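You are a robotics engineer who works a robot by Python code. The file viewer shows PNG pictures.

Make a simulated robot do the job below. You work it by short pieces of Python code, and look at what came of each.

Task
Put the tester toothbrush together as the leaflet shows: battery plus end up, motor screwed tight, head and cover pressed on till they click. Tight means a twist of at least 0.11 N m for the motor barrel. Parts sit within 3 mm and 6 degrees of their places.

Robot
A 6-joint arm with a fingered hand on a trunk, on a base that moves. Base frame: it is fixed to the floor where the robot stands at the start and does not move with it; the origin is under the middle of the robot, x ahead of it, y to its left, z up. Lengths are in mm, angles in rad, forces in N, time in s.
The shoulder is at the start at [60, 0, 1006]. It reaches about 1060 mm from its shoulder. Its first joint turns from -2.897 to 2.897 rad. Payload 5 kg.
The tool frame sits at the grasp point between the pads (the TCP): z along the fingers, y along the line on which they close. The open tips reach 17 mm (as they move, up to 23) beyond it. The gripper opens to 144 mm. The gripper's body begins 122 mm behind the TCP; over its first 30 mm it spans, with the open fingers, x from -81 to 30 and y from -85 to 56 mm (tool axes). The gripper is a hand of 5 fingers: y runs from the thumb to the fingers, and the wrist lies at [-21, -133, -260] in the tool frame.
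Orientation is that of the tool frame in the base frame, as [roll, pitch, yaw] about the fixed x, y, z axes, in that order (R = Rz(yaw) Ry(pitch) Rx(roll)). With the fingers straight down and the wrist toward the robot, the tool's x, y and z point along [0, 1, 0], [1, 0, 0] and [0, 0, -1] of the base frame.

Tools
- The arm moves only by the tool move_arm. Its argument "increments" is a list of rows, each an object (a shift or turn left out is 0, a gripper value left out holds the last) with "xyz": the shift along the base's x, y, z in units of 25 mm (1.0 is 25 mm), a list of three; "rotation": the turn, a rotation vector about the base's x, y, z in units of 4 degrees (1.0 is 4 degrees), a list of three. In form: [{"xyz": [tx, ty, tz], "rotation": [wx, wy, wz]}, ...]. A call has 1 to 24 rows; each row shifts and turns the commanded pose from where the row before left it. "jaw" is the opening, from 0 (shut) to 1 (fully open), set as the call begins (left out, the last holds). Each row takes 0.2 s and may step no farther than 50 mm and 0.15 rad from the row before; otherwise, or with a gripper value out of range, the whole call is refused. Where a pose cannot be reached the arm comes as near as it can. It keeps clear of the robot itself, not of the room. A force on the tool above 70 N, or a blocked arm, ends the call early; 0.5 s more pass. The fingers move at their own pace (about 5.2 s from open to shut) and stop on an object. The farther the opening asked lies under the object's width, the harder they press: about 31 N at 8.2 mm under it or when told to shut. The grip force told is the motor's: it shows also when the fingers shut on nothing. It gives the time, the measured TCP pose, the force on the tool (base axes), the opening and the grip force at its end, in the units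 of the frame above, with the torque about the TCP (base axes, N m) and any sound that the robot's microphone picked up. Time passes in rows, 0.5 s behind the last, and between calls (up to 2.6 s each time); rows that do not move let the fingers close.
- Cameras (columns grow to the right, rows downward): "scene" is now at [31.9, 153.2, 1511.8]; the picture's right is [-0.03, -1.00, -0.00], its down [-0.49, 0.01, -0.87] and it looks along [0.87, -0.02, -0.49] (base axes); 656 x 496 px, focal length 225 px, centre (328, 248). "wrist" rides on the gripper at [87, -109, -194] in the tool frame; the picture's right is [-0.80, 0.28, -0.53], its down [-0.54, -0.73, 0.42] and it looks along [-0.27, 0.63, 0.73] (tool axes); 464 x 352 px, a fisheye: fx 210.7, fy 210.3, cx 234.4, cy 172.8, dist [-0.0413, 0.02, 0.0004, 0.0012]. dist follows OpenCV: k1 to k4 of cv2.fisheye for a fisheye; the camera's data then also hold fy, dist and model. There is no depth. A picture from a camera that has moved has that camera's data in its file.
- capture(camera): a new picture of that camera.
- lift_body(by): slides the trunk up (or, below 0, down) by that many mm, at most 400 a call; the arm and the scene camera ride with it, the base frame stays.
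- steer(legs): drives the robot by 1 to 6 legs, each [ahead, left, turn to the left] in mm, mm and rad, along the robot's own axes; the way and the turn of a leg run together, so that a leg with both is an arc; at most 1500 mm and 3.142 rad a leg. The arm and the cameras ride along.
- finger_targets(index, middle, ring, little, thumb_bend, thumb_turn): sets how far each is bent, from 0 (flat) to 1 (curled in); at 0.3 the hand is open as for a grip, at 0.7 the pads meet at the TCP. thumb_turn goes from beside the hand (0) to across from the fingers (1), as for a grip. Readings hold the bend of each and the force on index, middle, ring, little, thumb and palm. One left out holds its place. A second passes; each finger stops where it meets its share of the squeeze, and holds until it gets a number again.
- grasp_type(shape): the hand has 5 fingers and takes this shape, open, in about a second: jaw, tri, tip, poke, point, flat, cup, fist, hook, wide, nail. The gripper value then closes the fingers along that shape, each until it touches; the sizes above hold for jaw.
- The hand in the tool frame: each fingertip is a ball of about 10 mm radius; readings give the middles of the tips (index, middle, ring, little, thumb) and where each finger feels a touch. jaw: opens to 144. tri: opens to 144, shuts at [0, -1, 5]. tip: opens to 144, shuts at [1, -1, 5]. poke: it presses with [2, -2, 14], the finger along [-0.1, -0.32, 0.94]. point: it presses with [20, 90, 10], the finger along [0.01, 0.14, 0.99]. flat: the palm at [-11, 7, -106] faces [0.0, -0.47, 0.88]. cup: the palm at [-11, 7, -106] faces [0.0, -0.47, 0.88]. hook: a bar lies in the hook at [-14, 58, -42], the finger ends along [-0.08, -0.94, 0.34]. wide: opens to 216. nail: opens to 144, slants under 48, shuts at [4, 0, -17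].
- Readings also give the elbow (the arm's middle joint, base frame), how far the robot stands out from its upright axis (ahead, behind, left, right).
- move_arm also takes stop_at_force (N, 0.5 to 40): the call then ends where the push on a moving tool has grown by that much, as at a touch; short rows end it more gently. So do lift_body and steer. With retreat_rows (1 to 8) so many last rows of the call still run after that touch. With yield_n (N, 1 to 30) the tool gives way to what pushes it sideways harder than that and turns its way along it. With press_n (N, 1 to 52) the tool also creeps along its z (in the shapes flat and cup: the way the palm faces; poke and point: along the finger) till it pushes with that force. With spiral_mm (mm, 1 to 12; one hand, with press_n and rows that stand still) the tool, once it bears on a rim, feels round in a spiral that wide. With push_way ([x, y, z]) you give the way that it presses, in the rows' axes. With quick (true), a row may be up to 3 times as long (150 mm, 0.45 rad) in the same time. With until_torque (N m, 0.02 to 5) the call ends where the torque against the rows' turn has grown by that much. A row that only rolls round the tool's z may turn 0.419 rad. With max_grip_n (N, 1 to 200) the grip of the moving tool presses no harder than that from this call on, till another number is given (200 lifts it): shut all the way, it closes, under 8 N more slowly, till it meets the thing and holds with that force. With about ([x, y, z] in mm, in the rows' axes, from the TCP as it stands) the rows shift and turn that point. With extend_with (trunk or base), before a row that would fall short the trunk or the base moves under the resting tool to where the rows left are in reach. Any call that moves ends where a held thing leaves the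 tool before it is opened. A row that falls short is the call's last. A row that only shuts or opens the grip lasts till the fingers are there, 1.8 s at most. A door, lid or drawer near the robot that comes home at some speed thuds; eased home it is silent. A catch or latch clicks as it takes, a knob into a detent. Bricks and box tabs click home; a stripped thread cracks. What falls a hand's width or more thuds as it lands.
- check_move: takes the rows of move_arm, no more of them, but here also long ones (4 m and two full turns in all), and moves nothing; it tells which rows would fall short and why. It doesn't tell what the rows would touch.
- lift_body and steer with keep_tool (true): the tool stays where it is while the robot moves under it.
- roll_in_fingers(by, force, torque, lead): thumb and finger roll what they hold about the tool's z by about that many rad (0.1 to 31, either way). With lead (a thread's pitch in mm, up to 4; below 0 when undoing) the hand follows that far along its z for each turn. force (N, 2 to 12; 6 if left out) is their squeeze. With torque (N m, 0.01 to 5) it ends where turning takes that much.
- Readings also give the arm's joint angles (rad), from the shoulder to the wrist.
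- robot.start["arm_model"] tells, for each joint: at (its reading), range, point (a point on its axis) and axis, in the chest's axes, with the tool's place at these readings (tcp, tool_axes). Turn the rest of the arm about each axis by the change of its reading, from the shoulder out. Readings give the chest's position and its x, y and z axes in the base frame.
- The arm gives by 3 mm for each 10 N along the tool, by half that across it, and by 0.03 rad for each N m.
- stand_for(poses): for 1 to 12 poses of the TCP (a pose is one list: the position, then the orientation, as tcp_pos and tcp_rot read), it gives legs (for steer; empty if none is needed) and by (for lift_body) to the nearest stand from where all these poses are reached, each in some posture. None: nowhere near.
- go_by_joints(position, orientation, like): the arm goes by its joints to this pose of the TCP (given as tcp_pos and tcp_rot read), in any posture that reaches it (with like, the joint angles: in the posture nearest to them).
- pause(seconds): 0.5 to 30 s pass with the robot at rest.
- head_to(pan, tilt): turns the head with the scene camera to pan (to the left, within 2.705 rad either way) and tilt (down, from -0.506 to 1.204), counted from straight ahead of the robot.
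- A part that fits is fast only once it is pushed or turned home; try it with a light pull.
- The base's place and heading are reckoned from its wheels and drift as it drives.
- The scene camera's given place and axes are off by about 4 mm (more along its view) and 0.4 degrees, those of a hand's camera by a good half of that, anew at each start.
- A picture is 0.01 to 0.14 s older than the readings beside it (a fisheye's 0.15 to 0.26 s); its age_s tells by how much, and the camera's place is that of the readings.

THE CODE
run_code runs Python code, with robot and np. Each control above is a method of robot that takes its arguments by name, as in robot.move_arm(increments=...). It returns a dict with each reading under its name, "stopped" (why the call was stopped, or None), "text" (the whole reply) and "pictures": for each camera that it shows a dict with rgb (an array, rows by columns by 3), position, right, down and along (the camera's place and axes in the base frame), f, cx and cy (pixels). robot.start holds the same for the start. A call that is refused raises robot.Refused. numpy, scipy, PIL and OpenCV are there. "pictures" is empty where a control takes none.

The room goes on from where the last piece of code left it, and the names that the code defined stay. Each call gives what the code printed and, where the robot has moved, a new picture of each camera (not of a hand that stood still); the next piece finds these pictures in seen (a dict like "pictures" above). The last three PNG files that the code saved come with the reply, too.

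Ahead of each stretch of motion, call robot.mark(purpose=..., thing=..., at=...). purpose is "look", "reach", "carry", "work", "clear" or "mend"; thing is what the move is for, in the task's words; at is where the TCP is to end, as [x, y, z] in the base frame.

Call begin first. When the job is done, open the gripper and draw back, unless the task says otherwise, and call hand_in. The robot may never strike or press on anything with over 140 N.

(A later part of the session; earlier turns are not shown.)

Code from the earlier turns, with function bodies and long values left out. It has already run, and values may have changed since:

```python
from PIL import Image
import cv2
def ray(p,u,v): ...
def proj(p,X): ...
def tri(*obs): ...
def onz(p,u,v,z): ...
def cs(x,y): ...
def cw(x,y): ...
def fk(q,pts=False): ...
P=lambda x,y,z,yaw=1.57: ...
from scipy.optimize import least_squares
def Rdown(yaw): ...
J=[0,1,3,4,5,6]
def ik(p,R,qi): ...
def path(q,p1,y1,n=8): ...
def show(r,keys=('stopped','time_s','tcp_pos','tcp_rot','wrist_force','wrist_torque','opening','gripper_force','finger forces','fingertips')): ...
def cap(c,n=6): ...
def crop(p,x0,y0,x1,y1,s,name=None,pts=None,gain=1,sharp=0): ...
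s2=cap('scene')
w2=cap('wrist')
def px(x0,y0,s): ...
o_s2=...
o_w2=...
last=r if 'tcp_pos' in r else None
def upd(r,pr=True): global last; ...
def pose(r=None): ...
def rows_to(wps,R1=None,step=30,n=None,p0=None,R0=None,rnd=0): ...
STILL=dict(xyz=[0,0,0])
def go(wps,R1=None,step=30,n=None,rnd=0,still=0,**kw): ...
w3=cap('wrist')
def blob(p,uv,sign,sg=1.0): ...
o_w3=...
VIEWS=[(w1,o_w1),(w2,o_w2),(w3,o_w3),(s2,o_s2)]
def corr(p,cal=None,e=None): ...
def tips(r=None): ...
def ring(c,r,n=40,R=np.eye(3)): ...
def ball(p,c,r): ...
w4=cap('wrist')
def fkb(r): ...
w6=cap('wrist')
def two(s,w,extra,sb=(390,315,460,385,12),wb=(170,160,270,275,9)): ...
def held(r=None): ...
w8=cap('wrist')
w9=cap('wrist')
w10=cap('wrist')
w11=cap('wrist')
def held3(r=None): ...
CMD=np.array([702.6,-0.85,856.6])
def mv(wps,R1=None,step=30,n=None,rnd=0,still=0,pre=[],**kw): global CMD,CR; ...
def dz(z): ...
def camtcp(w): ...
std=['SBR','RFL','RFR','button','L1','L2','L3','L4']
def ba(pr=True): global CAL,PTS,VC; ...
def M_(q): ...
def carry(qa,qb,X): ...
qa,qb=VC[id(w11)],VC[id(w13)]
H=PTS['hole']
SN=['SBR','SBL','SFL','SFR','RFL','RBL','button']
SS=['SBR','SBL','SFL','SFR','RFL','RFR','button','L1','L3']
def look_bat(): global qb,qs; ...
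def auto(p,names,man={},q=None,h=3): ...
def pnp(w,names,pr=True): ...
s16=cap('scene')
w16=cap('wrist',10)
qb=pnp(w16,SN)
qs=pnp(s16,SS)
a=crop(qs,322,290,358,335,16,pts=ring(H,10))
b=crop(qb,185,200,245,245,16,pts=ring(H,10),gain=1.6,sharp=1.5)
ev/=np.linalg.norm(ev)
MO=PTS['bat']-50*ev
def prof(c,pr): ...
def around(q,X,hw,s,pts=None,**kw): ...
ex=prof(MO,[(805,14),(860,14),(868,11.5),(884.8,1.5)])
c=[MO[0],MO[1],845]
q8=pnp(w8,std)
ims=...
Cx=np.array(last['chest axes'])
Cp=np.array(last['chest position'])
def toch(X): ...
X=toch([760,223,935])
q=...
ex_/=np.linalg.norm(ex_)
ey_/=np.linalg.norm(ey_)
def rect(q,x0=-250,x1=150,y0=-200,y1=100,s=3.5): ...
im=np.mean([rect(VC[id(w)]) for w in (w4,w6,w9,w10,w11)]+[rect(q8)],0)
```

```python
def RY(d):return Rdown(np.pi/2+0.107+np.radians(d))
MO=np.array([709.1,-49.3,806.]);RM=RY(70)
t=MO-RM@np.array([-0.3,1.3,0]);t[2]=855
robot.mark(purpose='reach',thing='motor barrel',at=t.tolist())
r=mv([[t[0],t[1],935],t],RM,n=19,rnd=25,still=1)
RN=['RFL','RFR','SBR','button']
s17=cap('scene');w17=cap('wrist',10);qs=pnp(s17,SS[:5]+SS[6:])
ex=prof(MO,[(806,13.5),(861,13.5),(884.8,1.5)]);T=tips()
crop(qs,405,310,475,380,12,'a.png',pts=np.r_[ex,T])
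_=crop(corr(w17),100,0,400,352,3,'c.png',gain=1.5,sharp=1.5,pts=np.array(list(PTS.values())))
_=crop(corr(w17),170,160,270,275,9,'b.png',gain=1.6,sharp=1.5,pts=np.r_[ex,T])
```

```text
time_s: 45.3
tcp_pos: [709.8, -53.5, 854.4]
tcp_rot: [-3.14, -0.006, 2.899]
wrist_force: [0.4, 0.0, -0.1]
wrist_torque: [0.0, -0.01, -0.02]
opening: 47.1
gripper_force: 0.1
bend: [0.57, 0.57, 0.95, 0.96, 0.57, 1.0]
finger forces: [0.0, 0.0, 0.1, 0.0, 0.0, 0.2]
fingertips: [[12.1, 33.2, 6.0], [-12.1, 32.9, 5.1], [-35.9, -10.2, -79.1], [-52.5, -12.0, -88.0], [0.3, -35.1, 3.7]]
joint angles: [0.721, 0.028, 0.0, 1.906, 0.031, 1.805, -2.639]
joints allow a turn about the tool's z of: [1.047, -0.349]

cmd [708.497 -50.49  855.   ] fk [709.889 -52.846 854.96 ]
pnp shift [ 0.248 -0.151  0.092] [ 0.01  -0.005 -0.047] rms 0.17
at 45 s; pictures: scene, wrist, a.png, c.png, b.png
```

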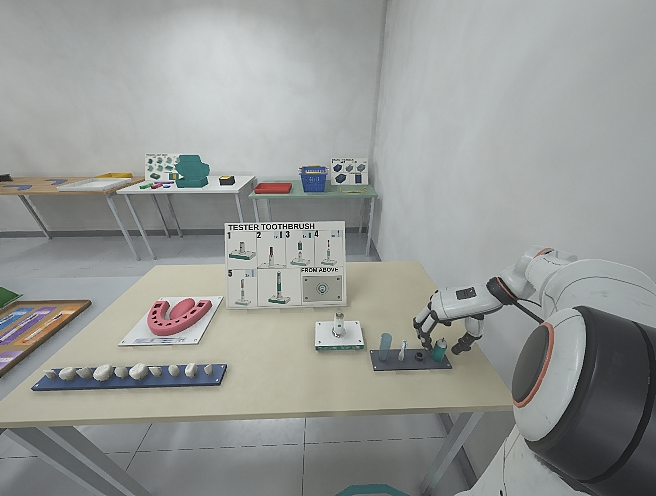

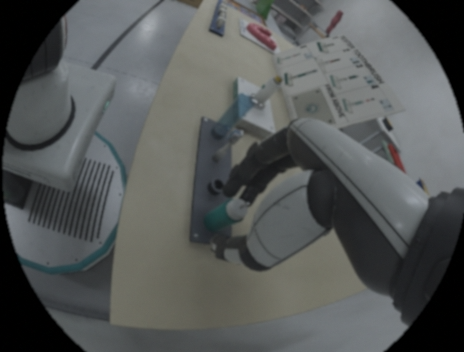

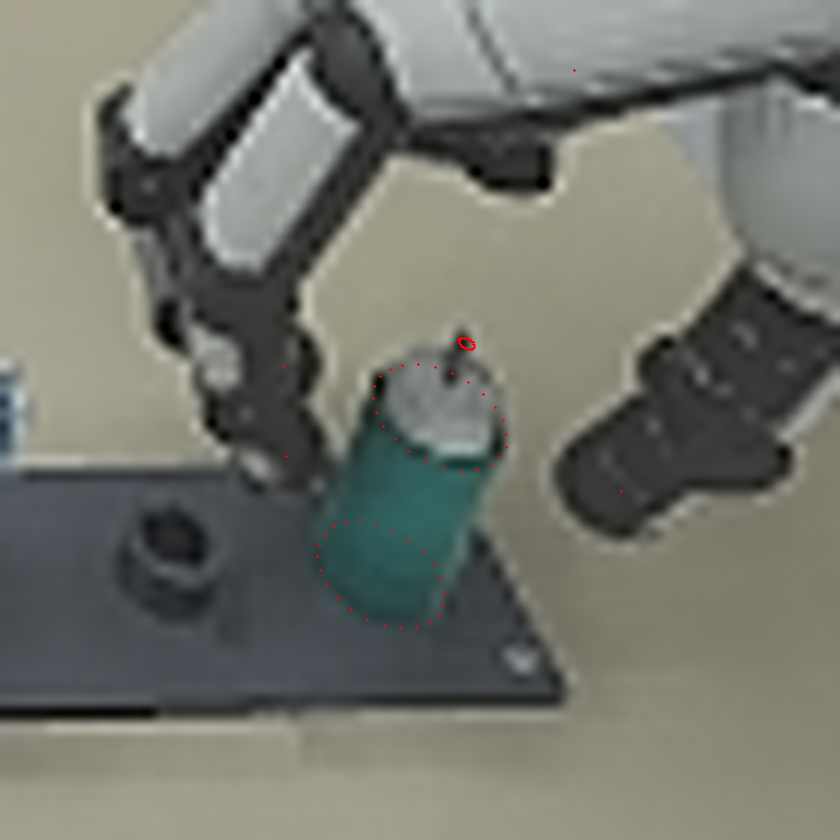

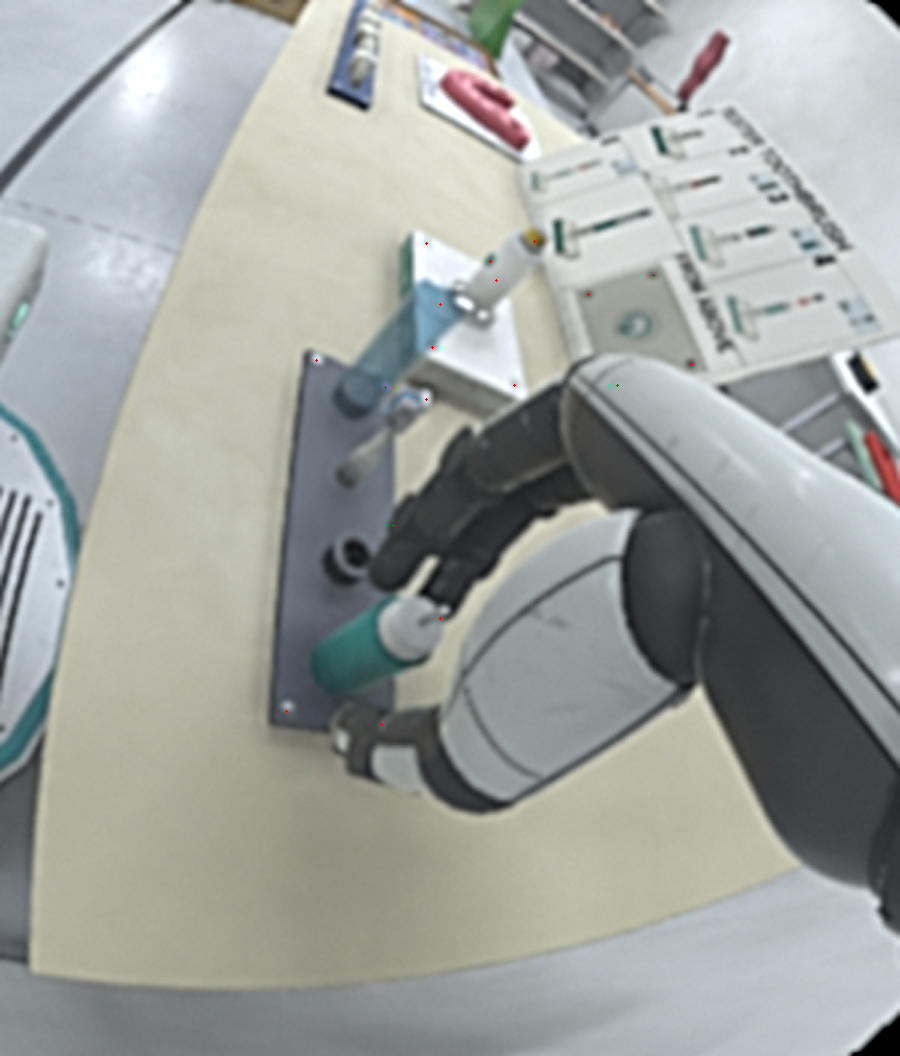

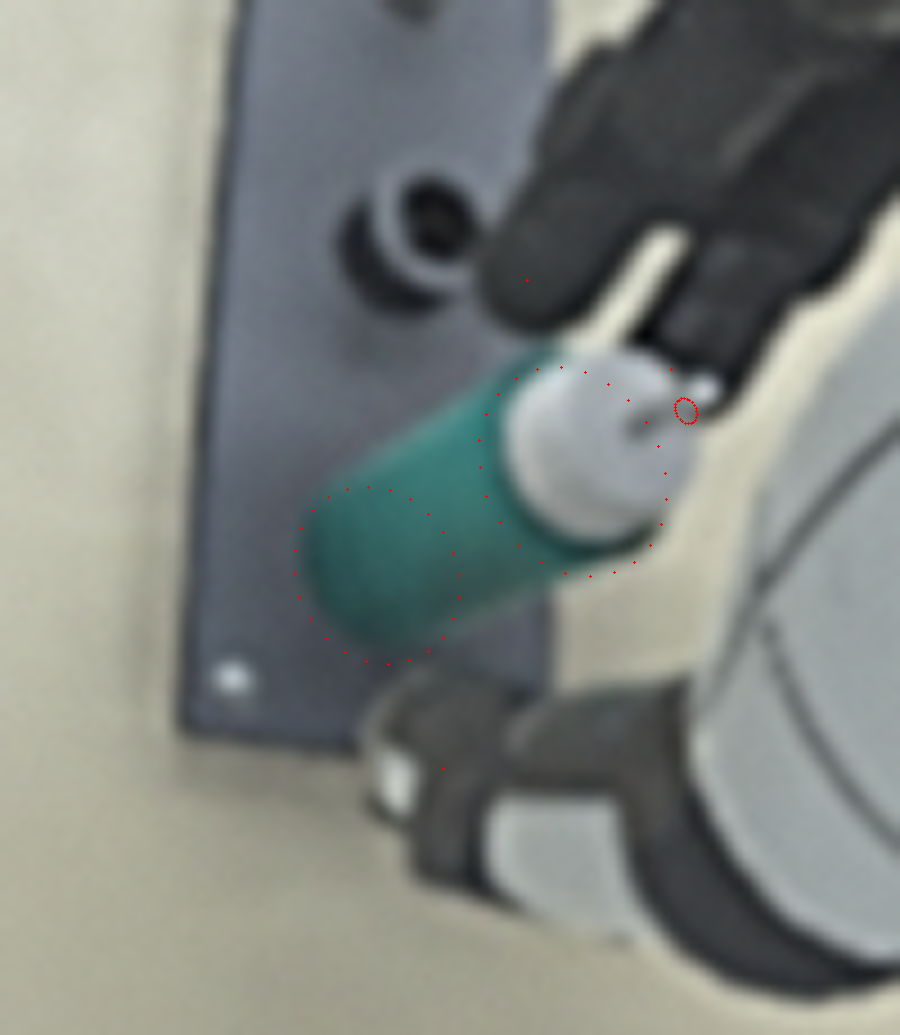

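```python
G0=np.array([703.6,0.5,850.]);qG=qa
def vis(q):
    g=carry(qG,q,G0);return g,(carry(qG,q,G0+[0,0,100])-g)/100
RN=['RFL','RFR','SBR','button','L1','L3']
qb=pnp(w17,RN);g,ax=vis(qb);print(g,ax)
sh=tri((qb,*px(170,160,9)(703,387)),(VC[id(w2)],*o_w2['shaft']),(VC[id(w3)],*o_w3['shaft']),(VC[id(s2)],*o_s2['shaft']));print('shaft',sh)
MO=np.array([709.3,-49.1,806.])
d=MO-g;d[2]=0;print(d)
assert np.linalg.norm(d)<7
r=mv([CMD+d*.9],n=1,still=6,jaw=0,max_grip_n=6)
s18=cap('scene');w18=cap('wrist',10);qs=pnp(s18,SS[:5]+SS[6:]);qb=pnp(w18,RN);print(vis(qb))
ex=prof(MO,[(806,13.5),(862,13.5),(886,1.5)]);T=tips()
crop(qs,405,310,475,380,12,'a.png',pts=np.r_[ex,T])
_=crop(qb,170,160,270,275,9,'b.png',gain=1.6,sharp=1.5,pts=np.r_[ex,T])
```

```text
pnp shift [-0.932 -2.746  1.421] [-0.003  0.04  -0.036] rms 1.23
[710.609 -53.087 855.655] [ 0.003 -0.004  1.   ]
shaft (array([709.487, -49.176, 885.915]), [1.2, 0.6, 0.7, 0.5])
[-1.309  3.987  0.   ]
time_s: 47.3
tcp_pos: [708.8, -48.7, 853.5]
tcp_rot: [-3.14, -0.006, 2.899]
wrist_force: [-0.1, 0.3, -0.5]
mean force: [0.18, 0.31, 0.46]
wrist_torque: [-0.02, 0.01, 0.04]
opening: 19.9
gripper_force: 4.3
bend: [0.65, 0.66, 0.98, 0.99, 0.63, 1.0]
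finger forces: [2.3, 1.4, 0.0, 0.0, 3.9, 0.0]
fingertips: [[13.1, 18.6, 5.9], [-12.2, 18.6, 5.2], [-36.5, -10.2, -84.9], [-51.2, -10.8, -94.5], [0.1, -23.9, 4.0]]
touch: [[7.9, 11.0, 6.0], [-6.6, 11.3, 6.0], -, -, [0.6, -14.5, 4.3]]
joint angles: [0.716, 0.017, 0.0, 1.916, 0.035, 1.801, -2.634]
joints allow a turn about the tool's z of: [1.047, -0.349]

cmd [707.319 -46.902 855.   ] fk [708.515 -48.951 855.846]
pnp shift [ 0.274 -0.134  0.062] [ 0.011 -0.003 -0.043] rms 0.18
pnp shift [ 0.139 -1.092  0.667] [-0.062 -0.002 -0.007] rms 1.41
(array([709.804, -48.962, 855.836]), array([ 0.004, -0.003,  1.   ]))
at 47 s; pictures: scene, wrist, a.png, b.png
```

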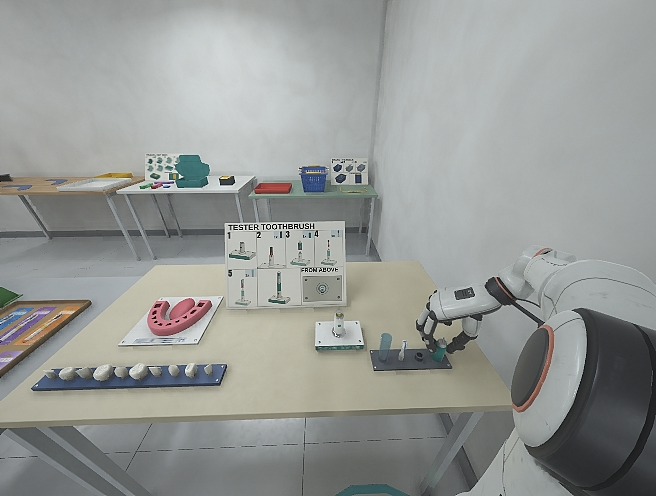

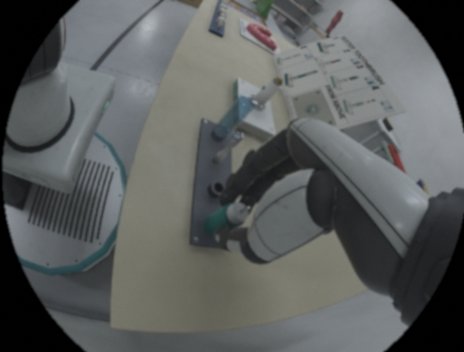

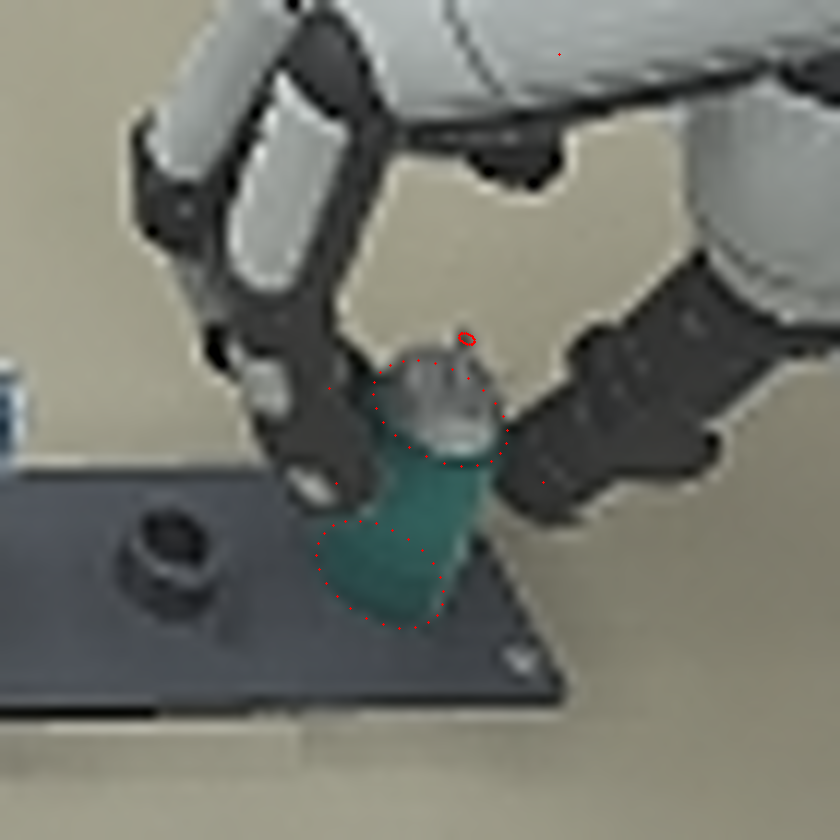

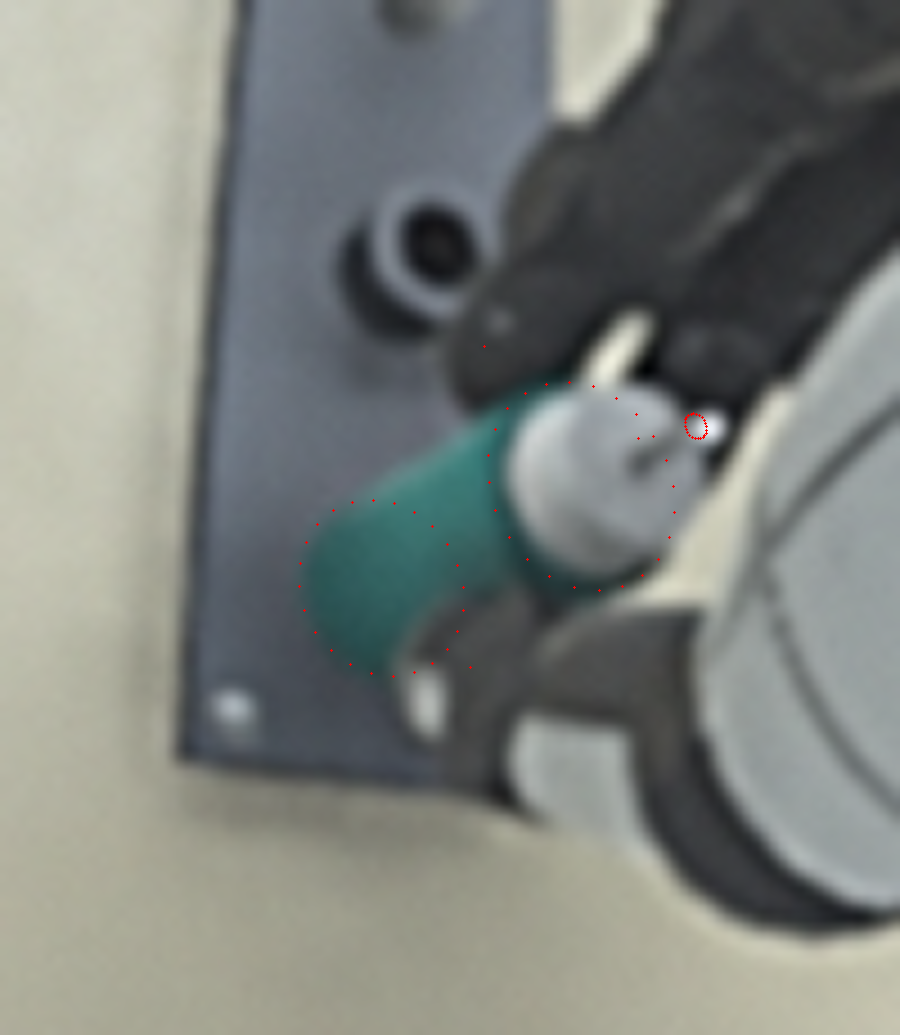

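```python
o=auto(w18,RN);print({k:(proj(qb,PTS[k])-o[k]).round(1) for k in o})
RN2=[k for k in o if np.linalg.norm(proj(qb,PTS[k])-o[k])<1];qM=pnp(w18,RN2);print(vis(qM))
RS=RY(112)
t=H-RS@np.array([-0.3,1.0,0])+[-0.8,1.0,0];t[2]=965
robot.mark(purpose='carry',thing='motor barrel',at=[float(t[0]),float(t[1]),938])
r=mv([CMD+[0,0,8]],n=3)
if held3():
    r=mv([[CMD[0],CMD[1],983],[t[0],t[1],983],t],RS,n=20,rnd=35,still=1,pre=[dz(3),dz(6),dz(9)])
s19=cap('scene');w19=cap('wrist',10)
_=crop(corr(w19),60,0,400,352,3,'c.png',gain=1.5,sharp=1.5,pts=np.array(list(PTS.values())))
SN=['SBL','SFL','SFR','RFL','RBL','SBR'];SS=['SBR','SBL','SFL','SFR','RFL','RFR','button']
def look_part(q0,c,pr,base,sb=(315,265,365,340,13),wb=(170,180,260,260,12)):
    global qb,qs
    s=cap('scene');w=cap('wrist',10);qb=pnp(w,SN);qs=pnp(s,SS)
    C=[carry(q0,qb,np.array([c[0],c[1],z])) for z,_ in pr];print('part - hole',[(x-H).round(1) for x in C])
    ex=np.vstack([ring(x,r,24) for x,(_,r) in zip(C,pr)]+[prof(H,base)])
    crop(qs,*sb,'a.png',pts=ex);crop(qb,*wb,'b.png',pts=ex,gain=1.6,sharp=1.5);return C[0]-H
PM=[(806,13.5),(862,13.5),(888,1.5)]
e=look_part(qM,MO,PM,[(895.8,10),(886,13)])
```

```text
{'RFL': array([-0.1, -0.1]), 'RFR': array([-0. ,  0.1]), 'SBR': array([ 3. , -3.8]), 'button': array([-0.1,  0.2]), 'L1': array([-0.2,  0.2]), 'L3': array([0.1, 0. ])}
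pnp shift [ 0.336 -1.121  0.248] [-0.037 -0.015  0.01 ] rms 0.10
(array([709.914, -48.9  , 855.41 ]), array([ 0.004, -0.003,  1.   ]))
time_s: 48.3
tcp_pos: [707.4, -47.6, 861.5]
tcp_rot: [3.141, -0.005, 2.897]
wrist_force: [-0.1, -0.3, -1.6]
wrist_torque: [-0.06, -0.02, 0.02]
opening: 18.9
gripper_force: 3.8
bend: [0.65, 0.66, 1.0, 1.0, 0.63, 1.0]
finger forces: [2.4, 1.5, 0.1, 0.0, 3.9, 0.0]
fingertips: [[13.1, 18.6, 5.9], [-12.2, 18.6, 5.2], [-35.7, -8.0, -89.2], [-51.2, -10.2, -95.7], [0.1, -23.9, 4.0]]
touch: [[7.6, 11.0, 6.6], [-7.5, 10.9, 6.7], -, -, [-0.3, -13.9, 3.5]]
joint angles: [0.716, 0.009, 0.0, 1.906, 0.024, 1.822, -2.634]
joints allow a turn about the tool's z of: [1.047, -0.349]

cmd [707.319 -46.902 863.   ] fk [707.584 -48.442 863.406]
time_s: 53.6
tcp_pos: [760.8, 221.4, 963.8]
tcp_rot: [-3.14, -0.006, -2.652]
wrist_force: [0.2, 0.5, 0.8]
wrist_torque: [0.01, -0.01, 0.01]
opening: 19.4
gripper_force: 4.1
bend: [0.65, 0.66, 1.0, 1.0, 0.64, 1.0]
finger forces: [2.3, 1.6, 0.1, 0.1, 4.0, 0.0]
fingertips: [[12.7, 17.5, 4.7], [-12.6, 19.1, 6.5], [-35.8, -7.9, -90.1], [-52.4, -7.8, -98.0], [0.1, -23.9, 4.0]]
touch: [[9.2, 11.5, 6.1], [-7.0, 10.8, 5.8], -, -, [0.1, -13.7, 4.3]]
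joint angles: [0.021, 0.164, 0.0, 1.475, -0.175, 2.189, -2.707]
joints allow a turn about the tool's z of: [4.014, -0.175]

cmd [759.603 223.101 965.   ] fk [759.827 220.876 964.286]
pnp shift [ 1.791 -2.082  1.142] [-0.033  0.007 -0.15 ] rms 1.24
pnp shift [ 1.823 -0.332 -1.447] [-0.007 -0.073 -0.15 ] rms 0.26
part - hole [array([ 1.4, -3.4, 20.4]), array([ 1.2, -3.3, 76.4]), array([  1.2,  -3.3, 102.4])]
at 54 s; pictures: scene, wrist, c.png, a.png, b.png
```

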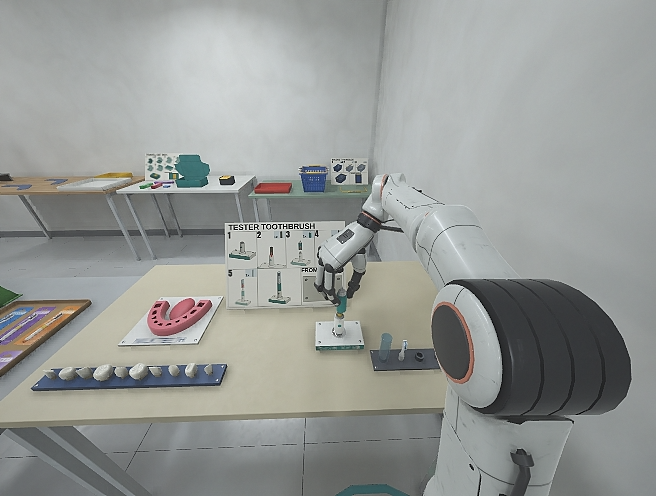

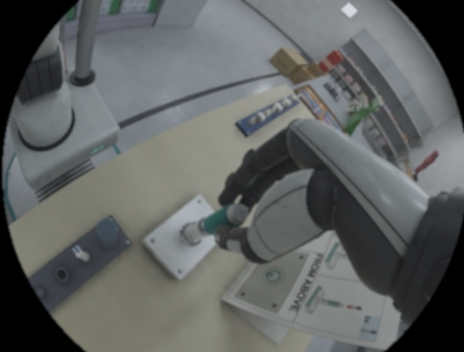

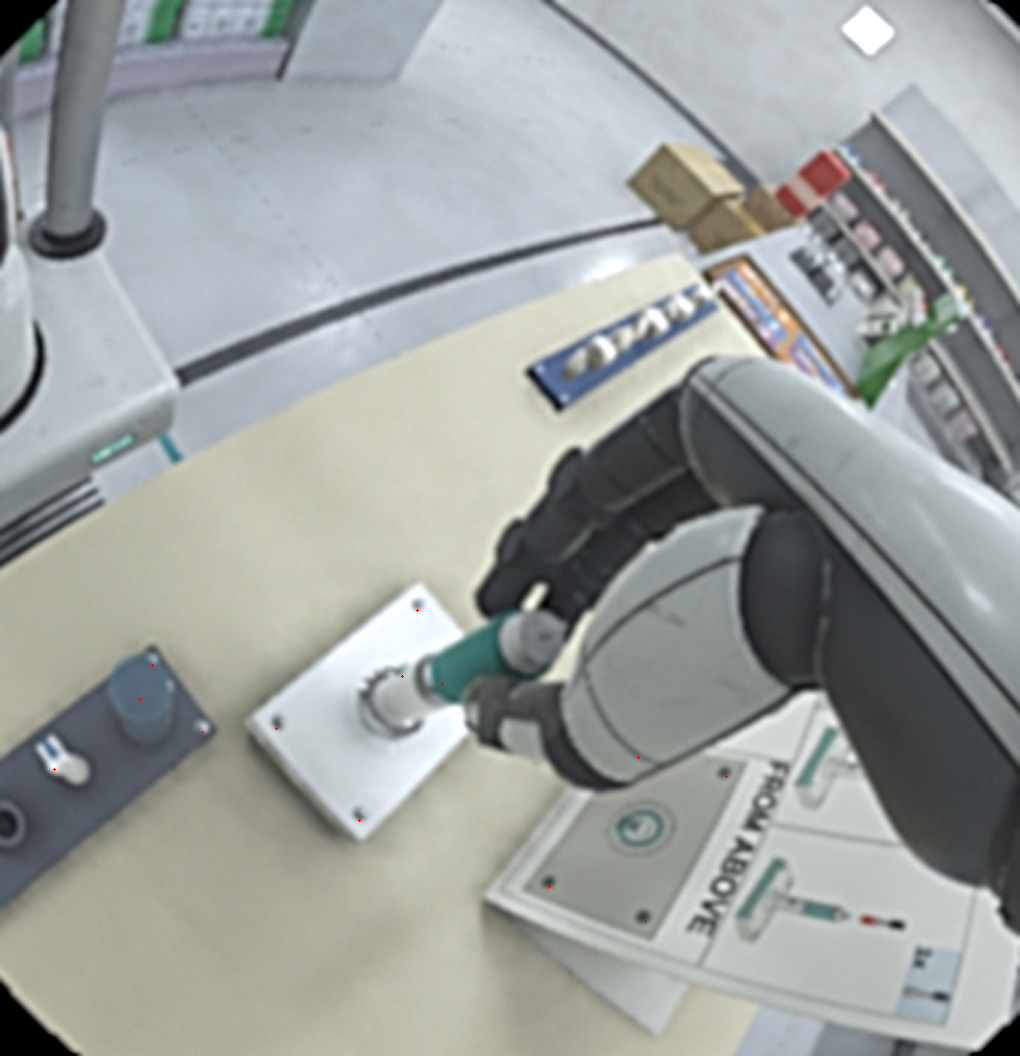

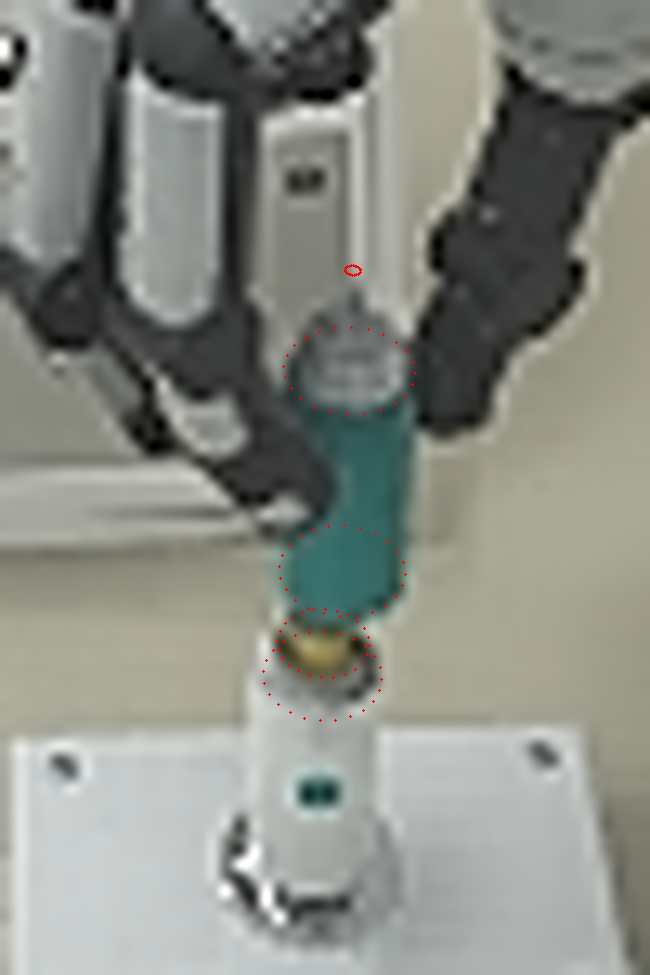

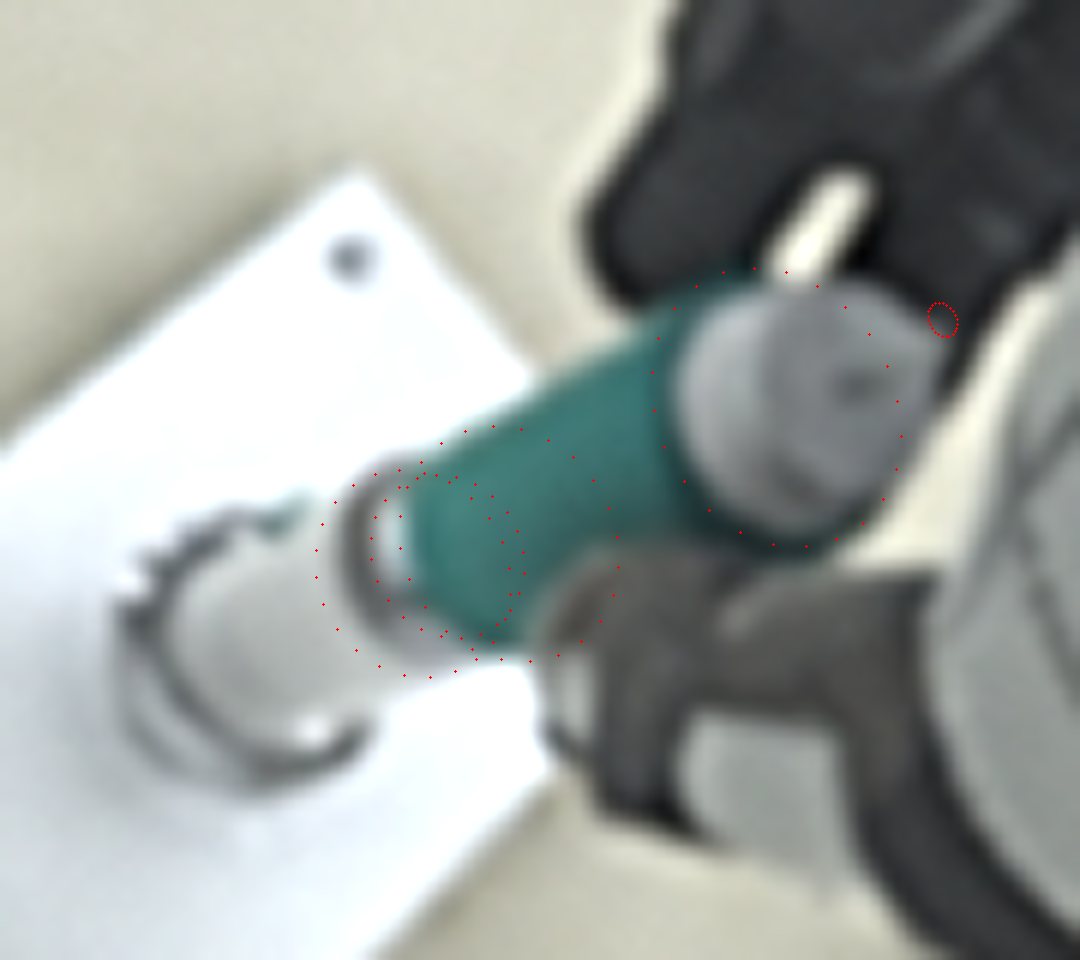

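```python
def pnp(w,names,pr=True):
    o=auto(w,names)
    for it in range(4):
        def f(e): return np.r_[((proj(corr(w,None,e),[PTS[k] for k in o])-np.array(list(o.values())))/.17).ravel(),e/np.array([1.3,1.3,1.3,.1,.1,.1])]
        r=least_squares(f,np.zeros(6),loss='soft_l1',f_scale=1.5);q=corr(w,None,r.x)
        d=np.linalg.norm(r.fun[:-6].reshape(-1,2),axis=1)*.17
        if d.max()<.7 or len(o)<4:break
        o.pop(list(o)[int(d.argmax())])
    if pr:print('pnp',(q['position']-corr(w)['position']).round(1),r.x[3:].round(2),'rms %.2f'%(np.sqrt(np.mean(r.fun[:-6]**2))*.17),list(o))
    q['obs']=o;return q
ALL=['SBL','SFL','SFR','SBR','RFL','RBL','L1','L2','L3','L4','button']
SN=['SFL','SFR','SBR','RBL','L1','L2','L4']
q=pnp(w19,SN);VIEWS.append((w19,q['obs']));VIEWS.append((w18,qM['obs']))
old={k:v.copy() for k,v in PTS.items()}
ba()
H=PTS['hole'].copy();qG=VC[id(w11)];G0=PTS['bat']-[0,0,5.2];qM=VC[id(w18)];dR=PTS['bat']-old['bat'];MO=MO+dR;print(dR,H-old['hole'])
ZR=PTS['RFL'][2]-805.1;PM=[(806+ZR,13.5),(862+ZR,13.5),(888+ZR,1.5)];PH=[(H[2],10),(H[2]-8,13)]
SS=['SBR','SBL','SFL','SFR','RFL','button']
e=look_part(qM,MO,PM,PH)
```

```text
pnp [ 1.7 -2.   1.2] [-0.06 -0.01 -0.11] rms 0.21 ['SFL', 'SFR', 'SBR', 'RBL', 'L1', 'L2', 'L4']
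Traceback (most recent call last):
  File "code36", line 14, in <module>
    q=pnp(w19,SN);VIEWS.append((w19,q['obs']));VIEWS.append((w18,qM['obs']))
                                                                 ~~^^^^^^^
KeyError: 'obs'
at 54 s; pictures: none, as the robot has not moved
```

```python
qM=pnp(w18,RN2);VIEWS.append((w18,qM['obs']))
old={k:v.copy() for k,v in PTS.items()}
ba()
H=PTS['hole'].copy();qG=VC[id(w11)];G0=PTS['bat']-[0,0,5.2];qM=VC[id(w18)];dR=PTS['bat']-old['bat'];MO=MO+dR;print(dR,H-old['hole'])
ZR=PTS['RFL'][2]-805.1;PM=[(806+ZR,13.5),(862+ZR,13.5),(888+ZR,1.5)];PH=[(H[2],10),(H[2]-8,13)]
SS=['SBR','SBL','SFL','SFR','RFL','button']
e=look_part(qM,MO,PM,PH)
```

```text
pnp [ 0.3 -1.1  0.2] [-0.04 -0.02  0.01] rms 0.10 ['RFL', 'RFR', 'button', 'L1', 'L3']
rms 0.17 [-0.049 -0.367  0.079  0.016 -0.02  -0.111]
rms 0.37 [-0.118  1.012 -0.694  0.012 -0.043 -0.052]
rms 0.19 [-0.062 -0.4   -0.2   -0.018 -0.02   0.161]
rms 0.24 [ 0.405 -0.027  0.021  0.001  0.013 -0.008]
rms 0.22 [ 0.241 -0.342  0.828 -0.052 -0.037 -0.098]
rms 0.14 [ 0.142  0.11   0.095  0.004 -0.008 -0.002]
rms 0.14 [-0.702  0.218  0.789  0.044  0.075  0.108]
rms 0.14 [ 0.191 -0.617  0.269  0.02  -0.013 -0.029]
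rms 0.08 [-0.807  0.257 -1.319 -0.01   0.006  0.057]
rms 0.11 [ 0.302 -0.192  0.476  0.02   0.056  0.032]
rms 0.13 [-0.01   0.511 -0.597 -0.026 -0.017 -0.06 ]
rms 0.09 [ 0.278  0.118 -0.359 -0.017 -0.017  0.013]
cal [ 1.127 -0.17  -2.806  0.019 -0.272 -0.149  2.944  1.236  2.552 -0.122 -0.084  0.033] 71.20496880935227
L1 [920.4 347.9 889. ] [1.6 1.5 1.8]
L2 [934.6 234.6 888.9] [1.5 1.3 1.8]
L3 [887.4 343.4 833.3] [1.5 1.4 1.9]
L4 [901.7 230.2 833.2] [1.4 1.2 1.9]
RBL [711.9 127.6 806.7] [0.9 0.7 1.7]
RBR [733.2 -67.4 806.6] [0.9 0.7 1.7]
RFL [666.6 122.5 806.5] [0.8 0.7 1.7]
RFR [688.  -72.4 806.7] [0.9 0.7 1.7]
SBL [784.8 283.9 823.8] [1.1 1.1 1.8]
SBR [797.6 168.8 823.7] [1.  0.9 1.7]
SFL [718.9 276.5 823.7] [1.  1.  1.8]
SFR [731.8 161.4 823.8] [0.9 0.8 1.8]
bat [702.1   0.7 856.6] [1.3 0.7 2.2]
button [745.3 222.6 866.4] [1.  1.  1.7]
cover [693.5 100.9 894.4] [1.3 1.2 2.3]
head [698.3  51.  880.9] [2.9 2.8 5. ]
hole [758.1 222.8 897.3] [1.  0.9 1.7]
shaft [708.4 -49.2 886.2] [1.5 0.8 2.5]
[-1.5    0.226  1.448] [-2.051 -0.35   1.422]
pnp [ 0.4 -0.6  0.2] [-0.02 -0.01 -0.07] rms 0.13 ['SFL', 'SFR', 'SBR', 'RBL', 'L1', 'L2', 'L4']
pnp [ 0.4 -0.2 -0. ] [-0.01  0.01 -0.03] rms 0.12 ['SBR', 'SBL', 'SFL', 'SFR', 'RFL', 'button']
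part - hole [array([ 1.4, -3.1, 19.3]), array([ 1.3, -2.9, 75.3]), array([  1.3,  -2.9, 101.3])]
at 54 s; pictures: a.png, b.png
```

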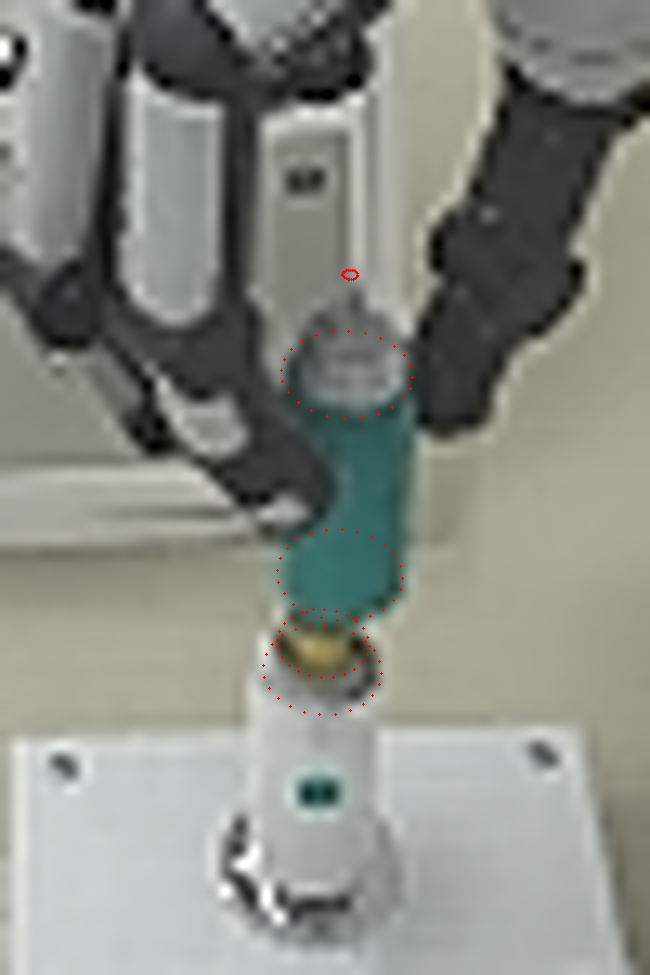

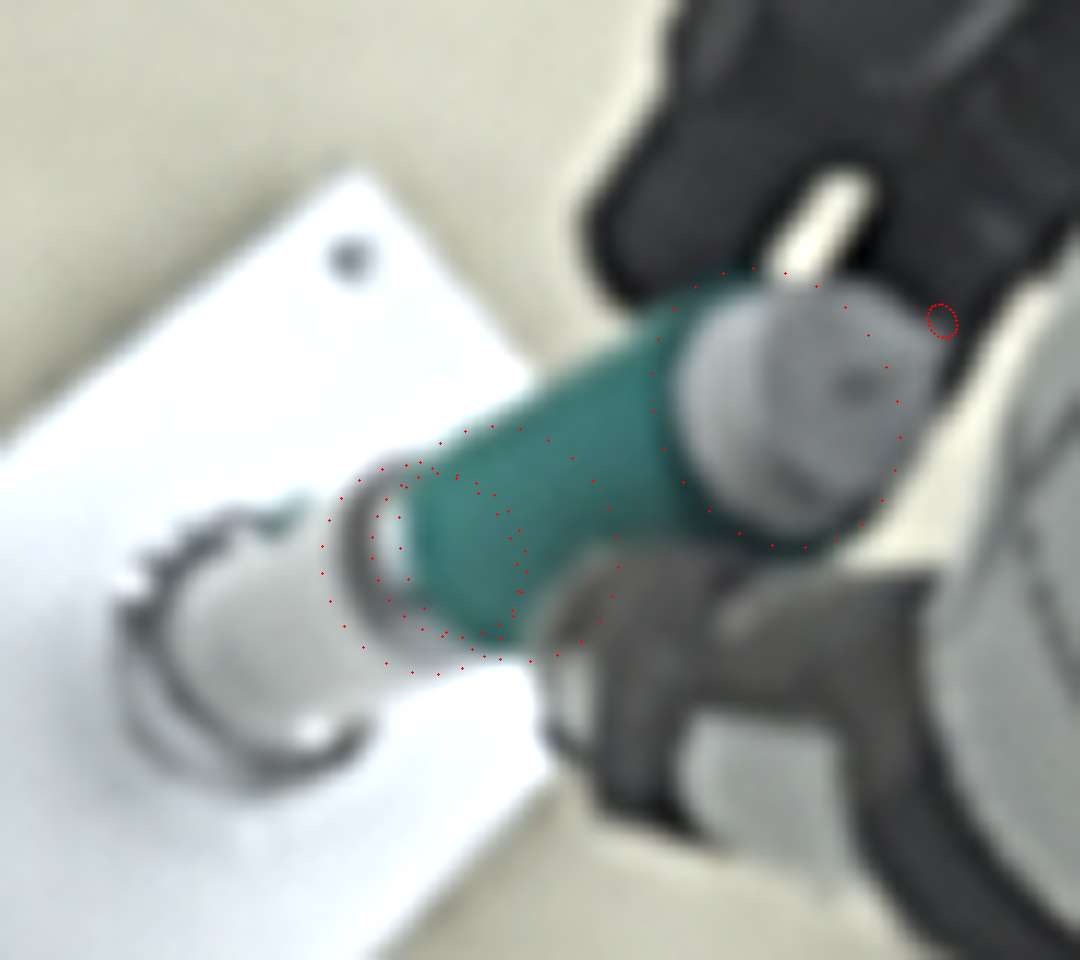

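```python
r=mv([CMD+[-1.2,3.3,-16.5]],n=3,pre=[dict(xyz=[-.7/25,1.9/25,-1.5/25]),dict(xyz=[-.5/25,1.4/25,-3/25])],still=1)
e=look_part(qM,MO,PM,PH)
```

```text
time_s: 55.2
tcp_pos: [759.3, 225.4, 947.5]
tcp_rot: [-3.14, -0.006, -2.652]
wrist_force: [0.6, 0.9, -0.6]
wrist_torque: [0.05, -0.02, 0.0]
opening: 19.4
gripper_force: 3.9
bend: [0.65, 0.66, 1.0, 1.0, 0.64, 1.0]
finger forces: [2.3, 1.7, 0.0, 0.1, 3.9, 0.1]
fingertips: [[12.7, 17.5, 4.7], [-12.6, 19.1, 6.5], [-35.8, -7.9, -90.1], [-52.4, -7.8, -98.0], [0.1, -23.9, 4.0]]
touch: [[8.9, 10.5, 6.5], [-7.4, 11.0, 6.2], -, -, [0.2, -14.1, 3.9]]
joint angles: [0.01, 0.162, 0.0, 1.517, -0.14, 2.128, -2.684]
joints allow a turn about the tool's z of: [4.189, -0.175]

cmd [758.403 226.401 948.5  ] fk [758.568 226.209 948.   ]
pnp [ 1.   0.4 -0.1] [-0.04 -0.04 -0.06] rms 0.16 ['SFL', 'SFR', 'SBR', 'RBL', 'L1', 'L2', 'L4']
pnp [ 0.3 -0.2  0. ] [-0.01  0.01 -0.02] rms 0.12 ['SBR', 'SBL', 'SFL', 'SFR', 'RFL', 'button']
part - hole [array([0.3, 2.4, 3.3]), array([ 0.3,  2.5, 59.3]), array([ 0.3,  2.5, 85.3])]
at 55 s; pictures: scene, wrist, a.png, b.png
```

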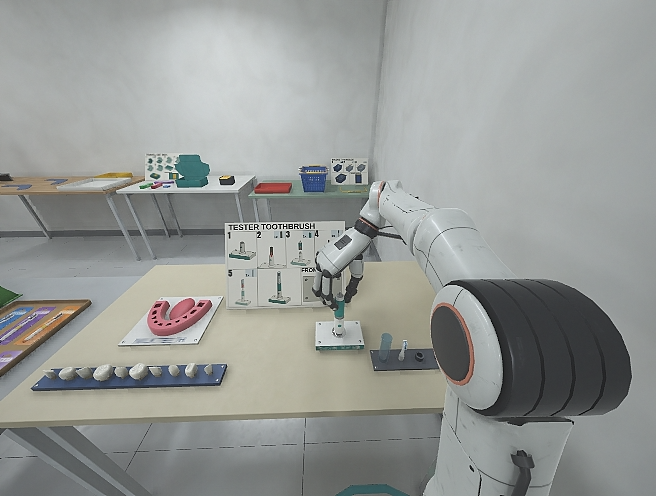

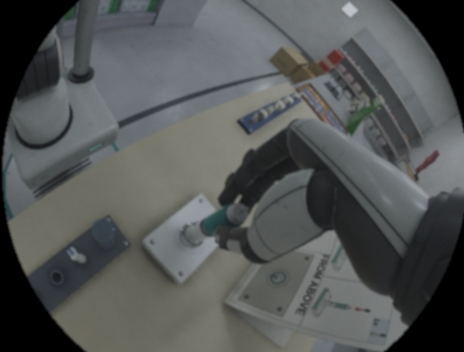

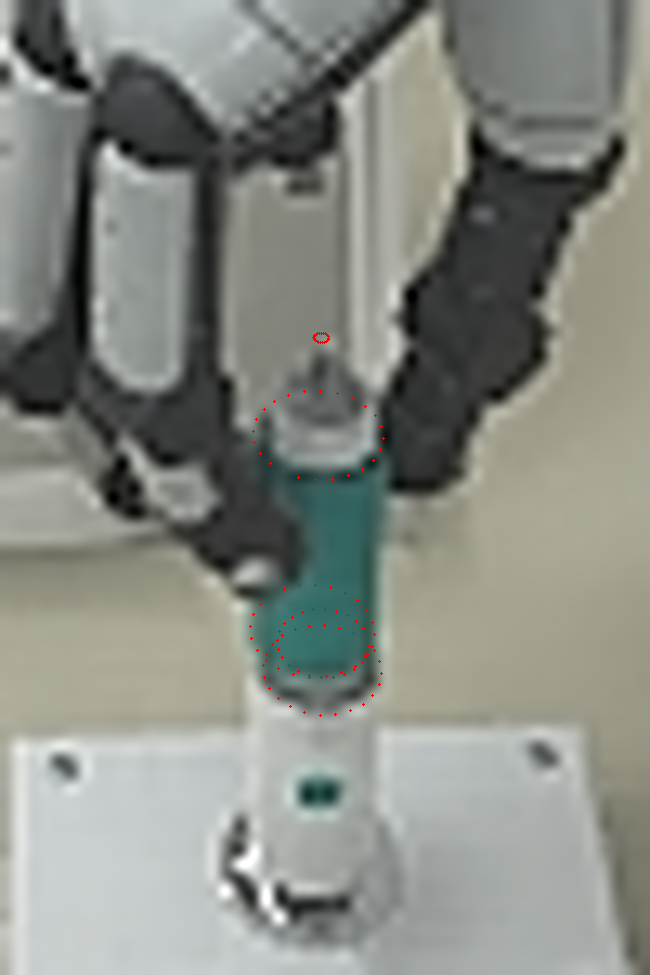

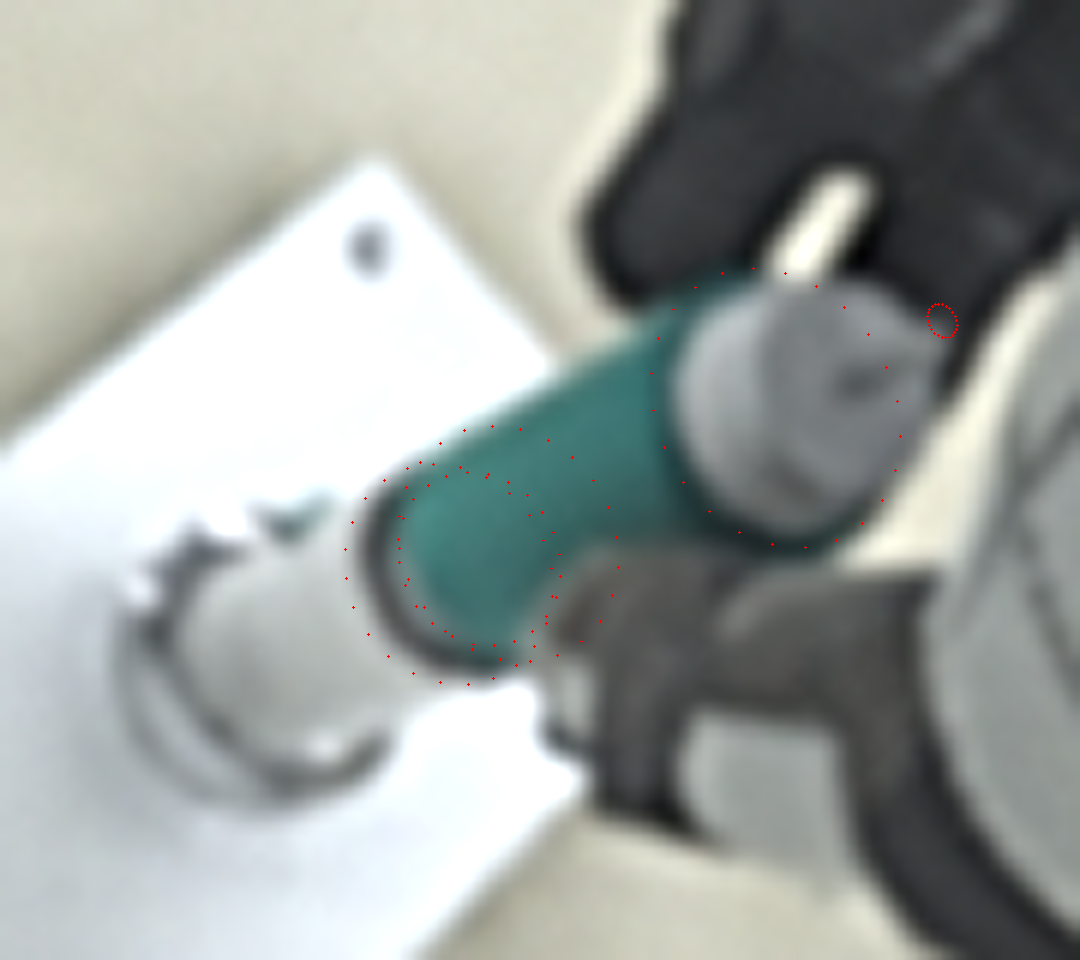

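```python
r=mv([CMD+[-.3,-2.0,-15]],n=10,pre=[dict(xyz=[-.3/25,-2.0/25,-.5/25]),dz(-.7)],stop_at_force=2.5)
e=look_part(qM,MO,PM,PH)
```

```text
time_s: 56.7
tcp_pos: [757.9, 222.2, 946.4]
tcp_rot: [-3.14, -0.006, -2.652]
wrist_force: [-0.9, 0.4, 1.4]
wrist_torque: [0.01, 0.03, -0.01]
opening: 21.2
gripper_force: 4.6
bend: [0.65, 0.66, 1.0, 1.0, 0.63, 1.0]
finger forces: [2.5, 1.7, 0.1, 0.1, 4.5, 0.0]
fingertips: [[12.7, 17.5, 4.7], [-11.6, 18.9, 5.3], [-36.0, -7.2, -89.5], [-52.4, -7.8, -98.0], [0.1, -23.9, 4.0]]
touch: [[9.1, 10.5, 5.2], [-7.1, 11.2, 4.2], -, -, [-0.2, -14.3, 3.6]]
joint angles: [0.016, 0.161, 0.0, 1.522, -0.141, 2.128, -2.69]
joints allow a turn about the tool's z of: [4.189, -0.175]
stopped in row 5: the force on the tool changed by as much as was asked; the commanded pose now lies on the row's line, as far along as the tool got

STOPPED stopped in row 5: the force on the tool changed by as much as was asked; the commanded pose now lies on the row's line, as far along as the tool got
cmd [757.9 222.2 946.4] fk [758.416 223.324 946.546]
pnp [2.4 0.2 0.8] [-0.07  0.04 -0.02] rms 0.15 ['SFL', 'SFR', 'SBR', 'RBL', 'L1', 'L2', 'L4']
pnp [ 0.3 -0.  -0. ] [-0.02 -0.   -0.05] rms 0.13 ['SBR', 'SBL', 'SFL', 'SFR', 'RFL', 'button']
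part - hole [array([-0.1, -0.2,  2.1]), array([-0.2, -0.1, 58.1]), array([-0.2, -0.1, 84.1])]
at 57 s; pictures: scene, wrist, a.png, b.png
```

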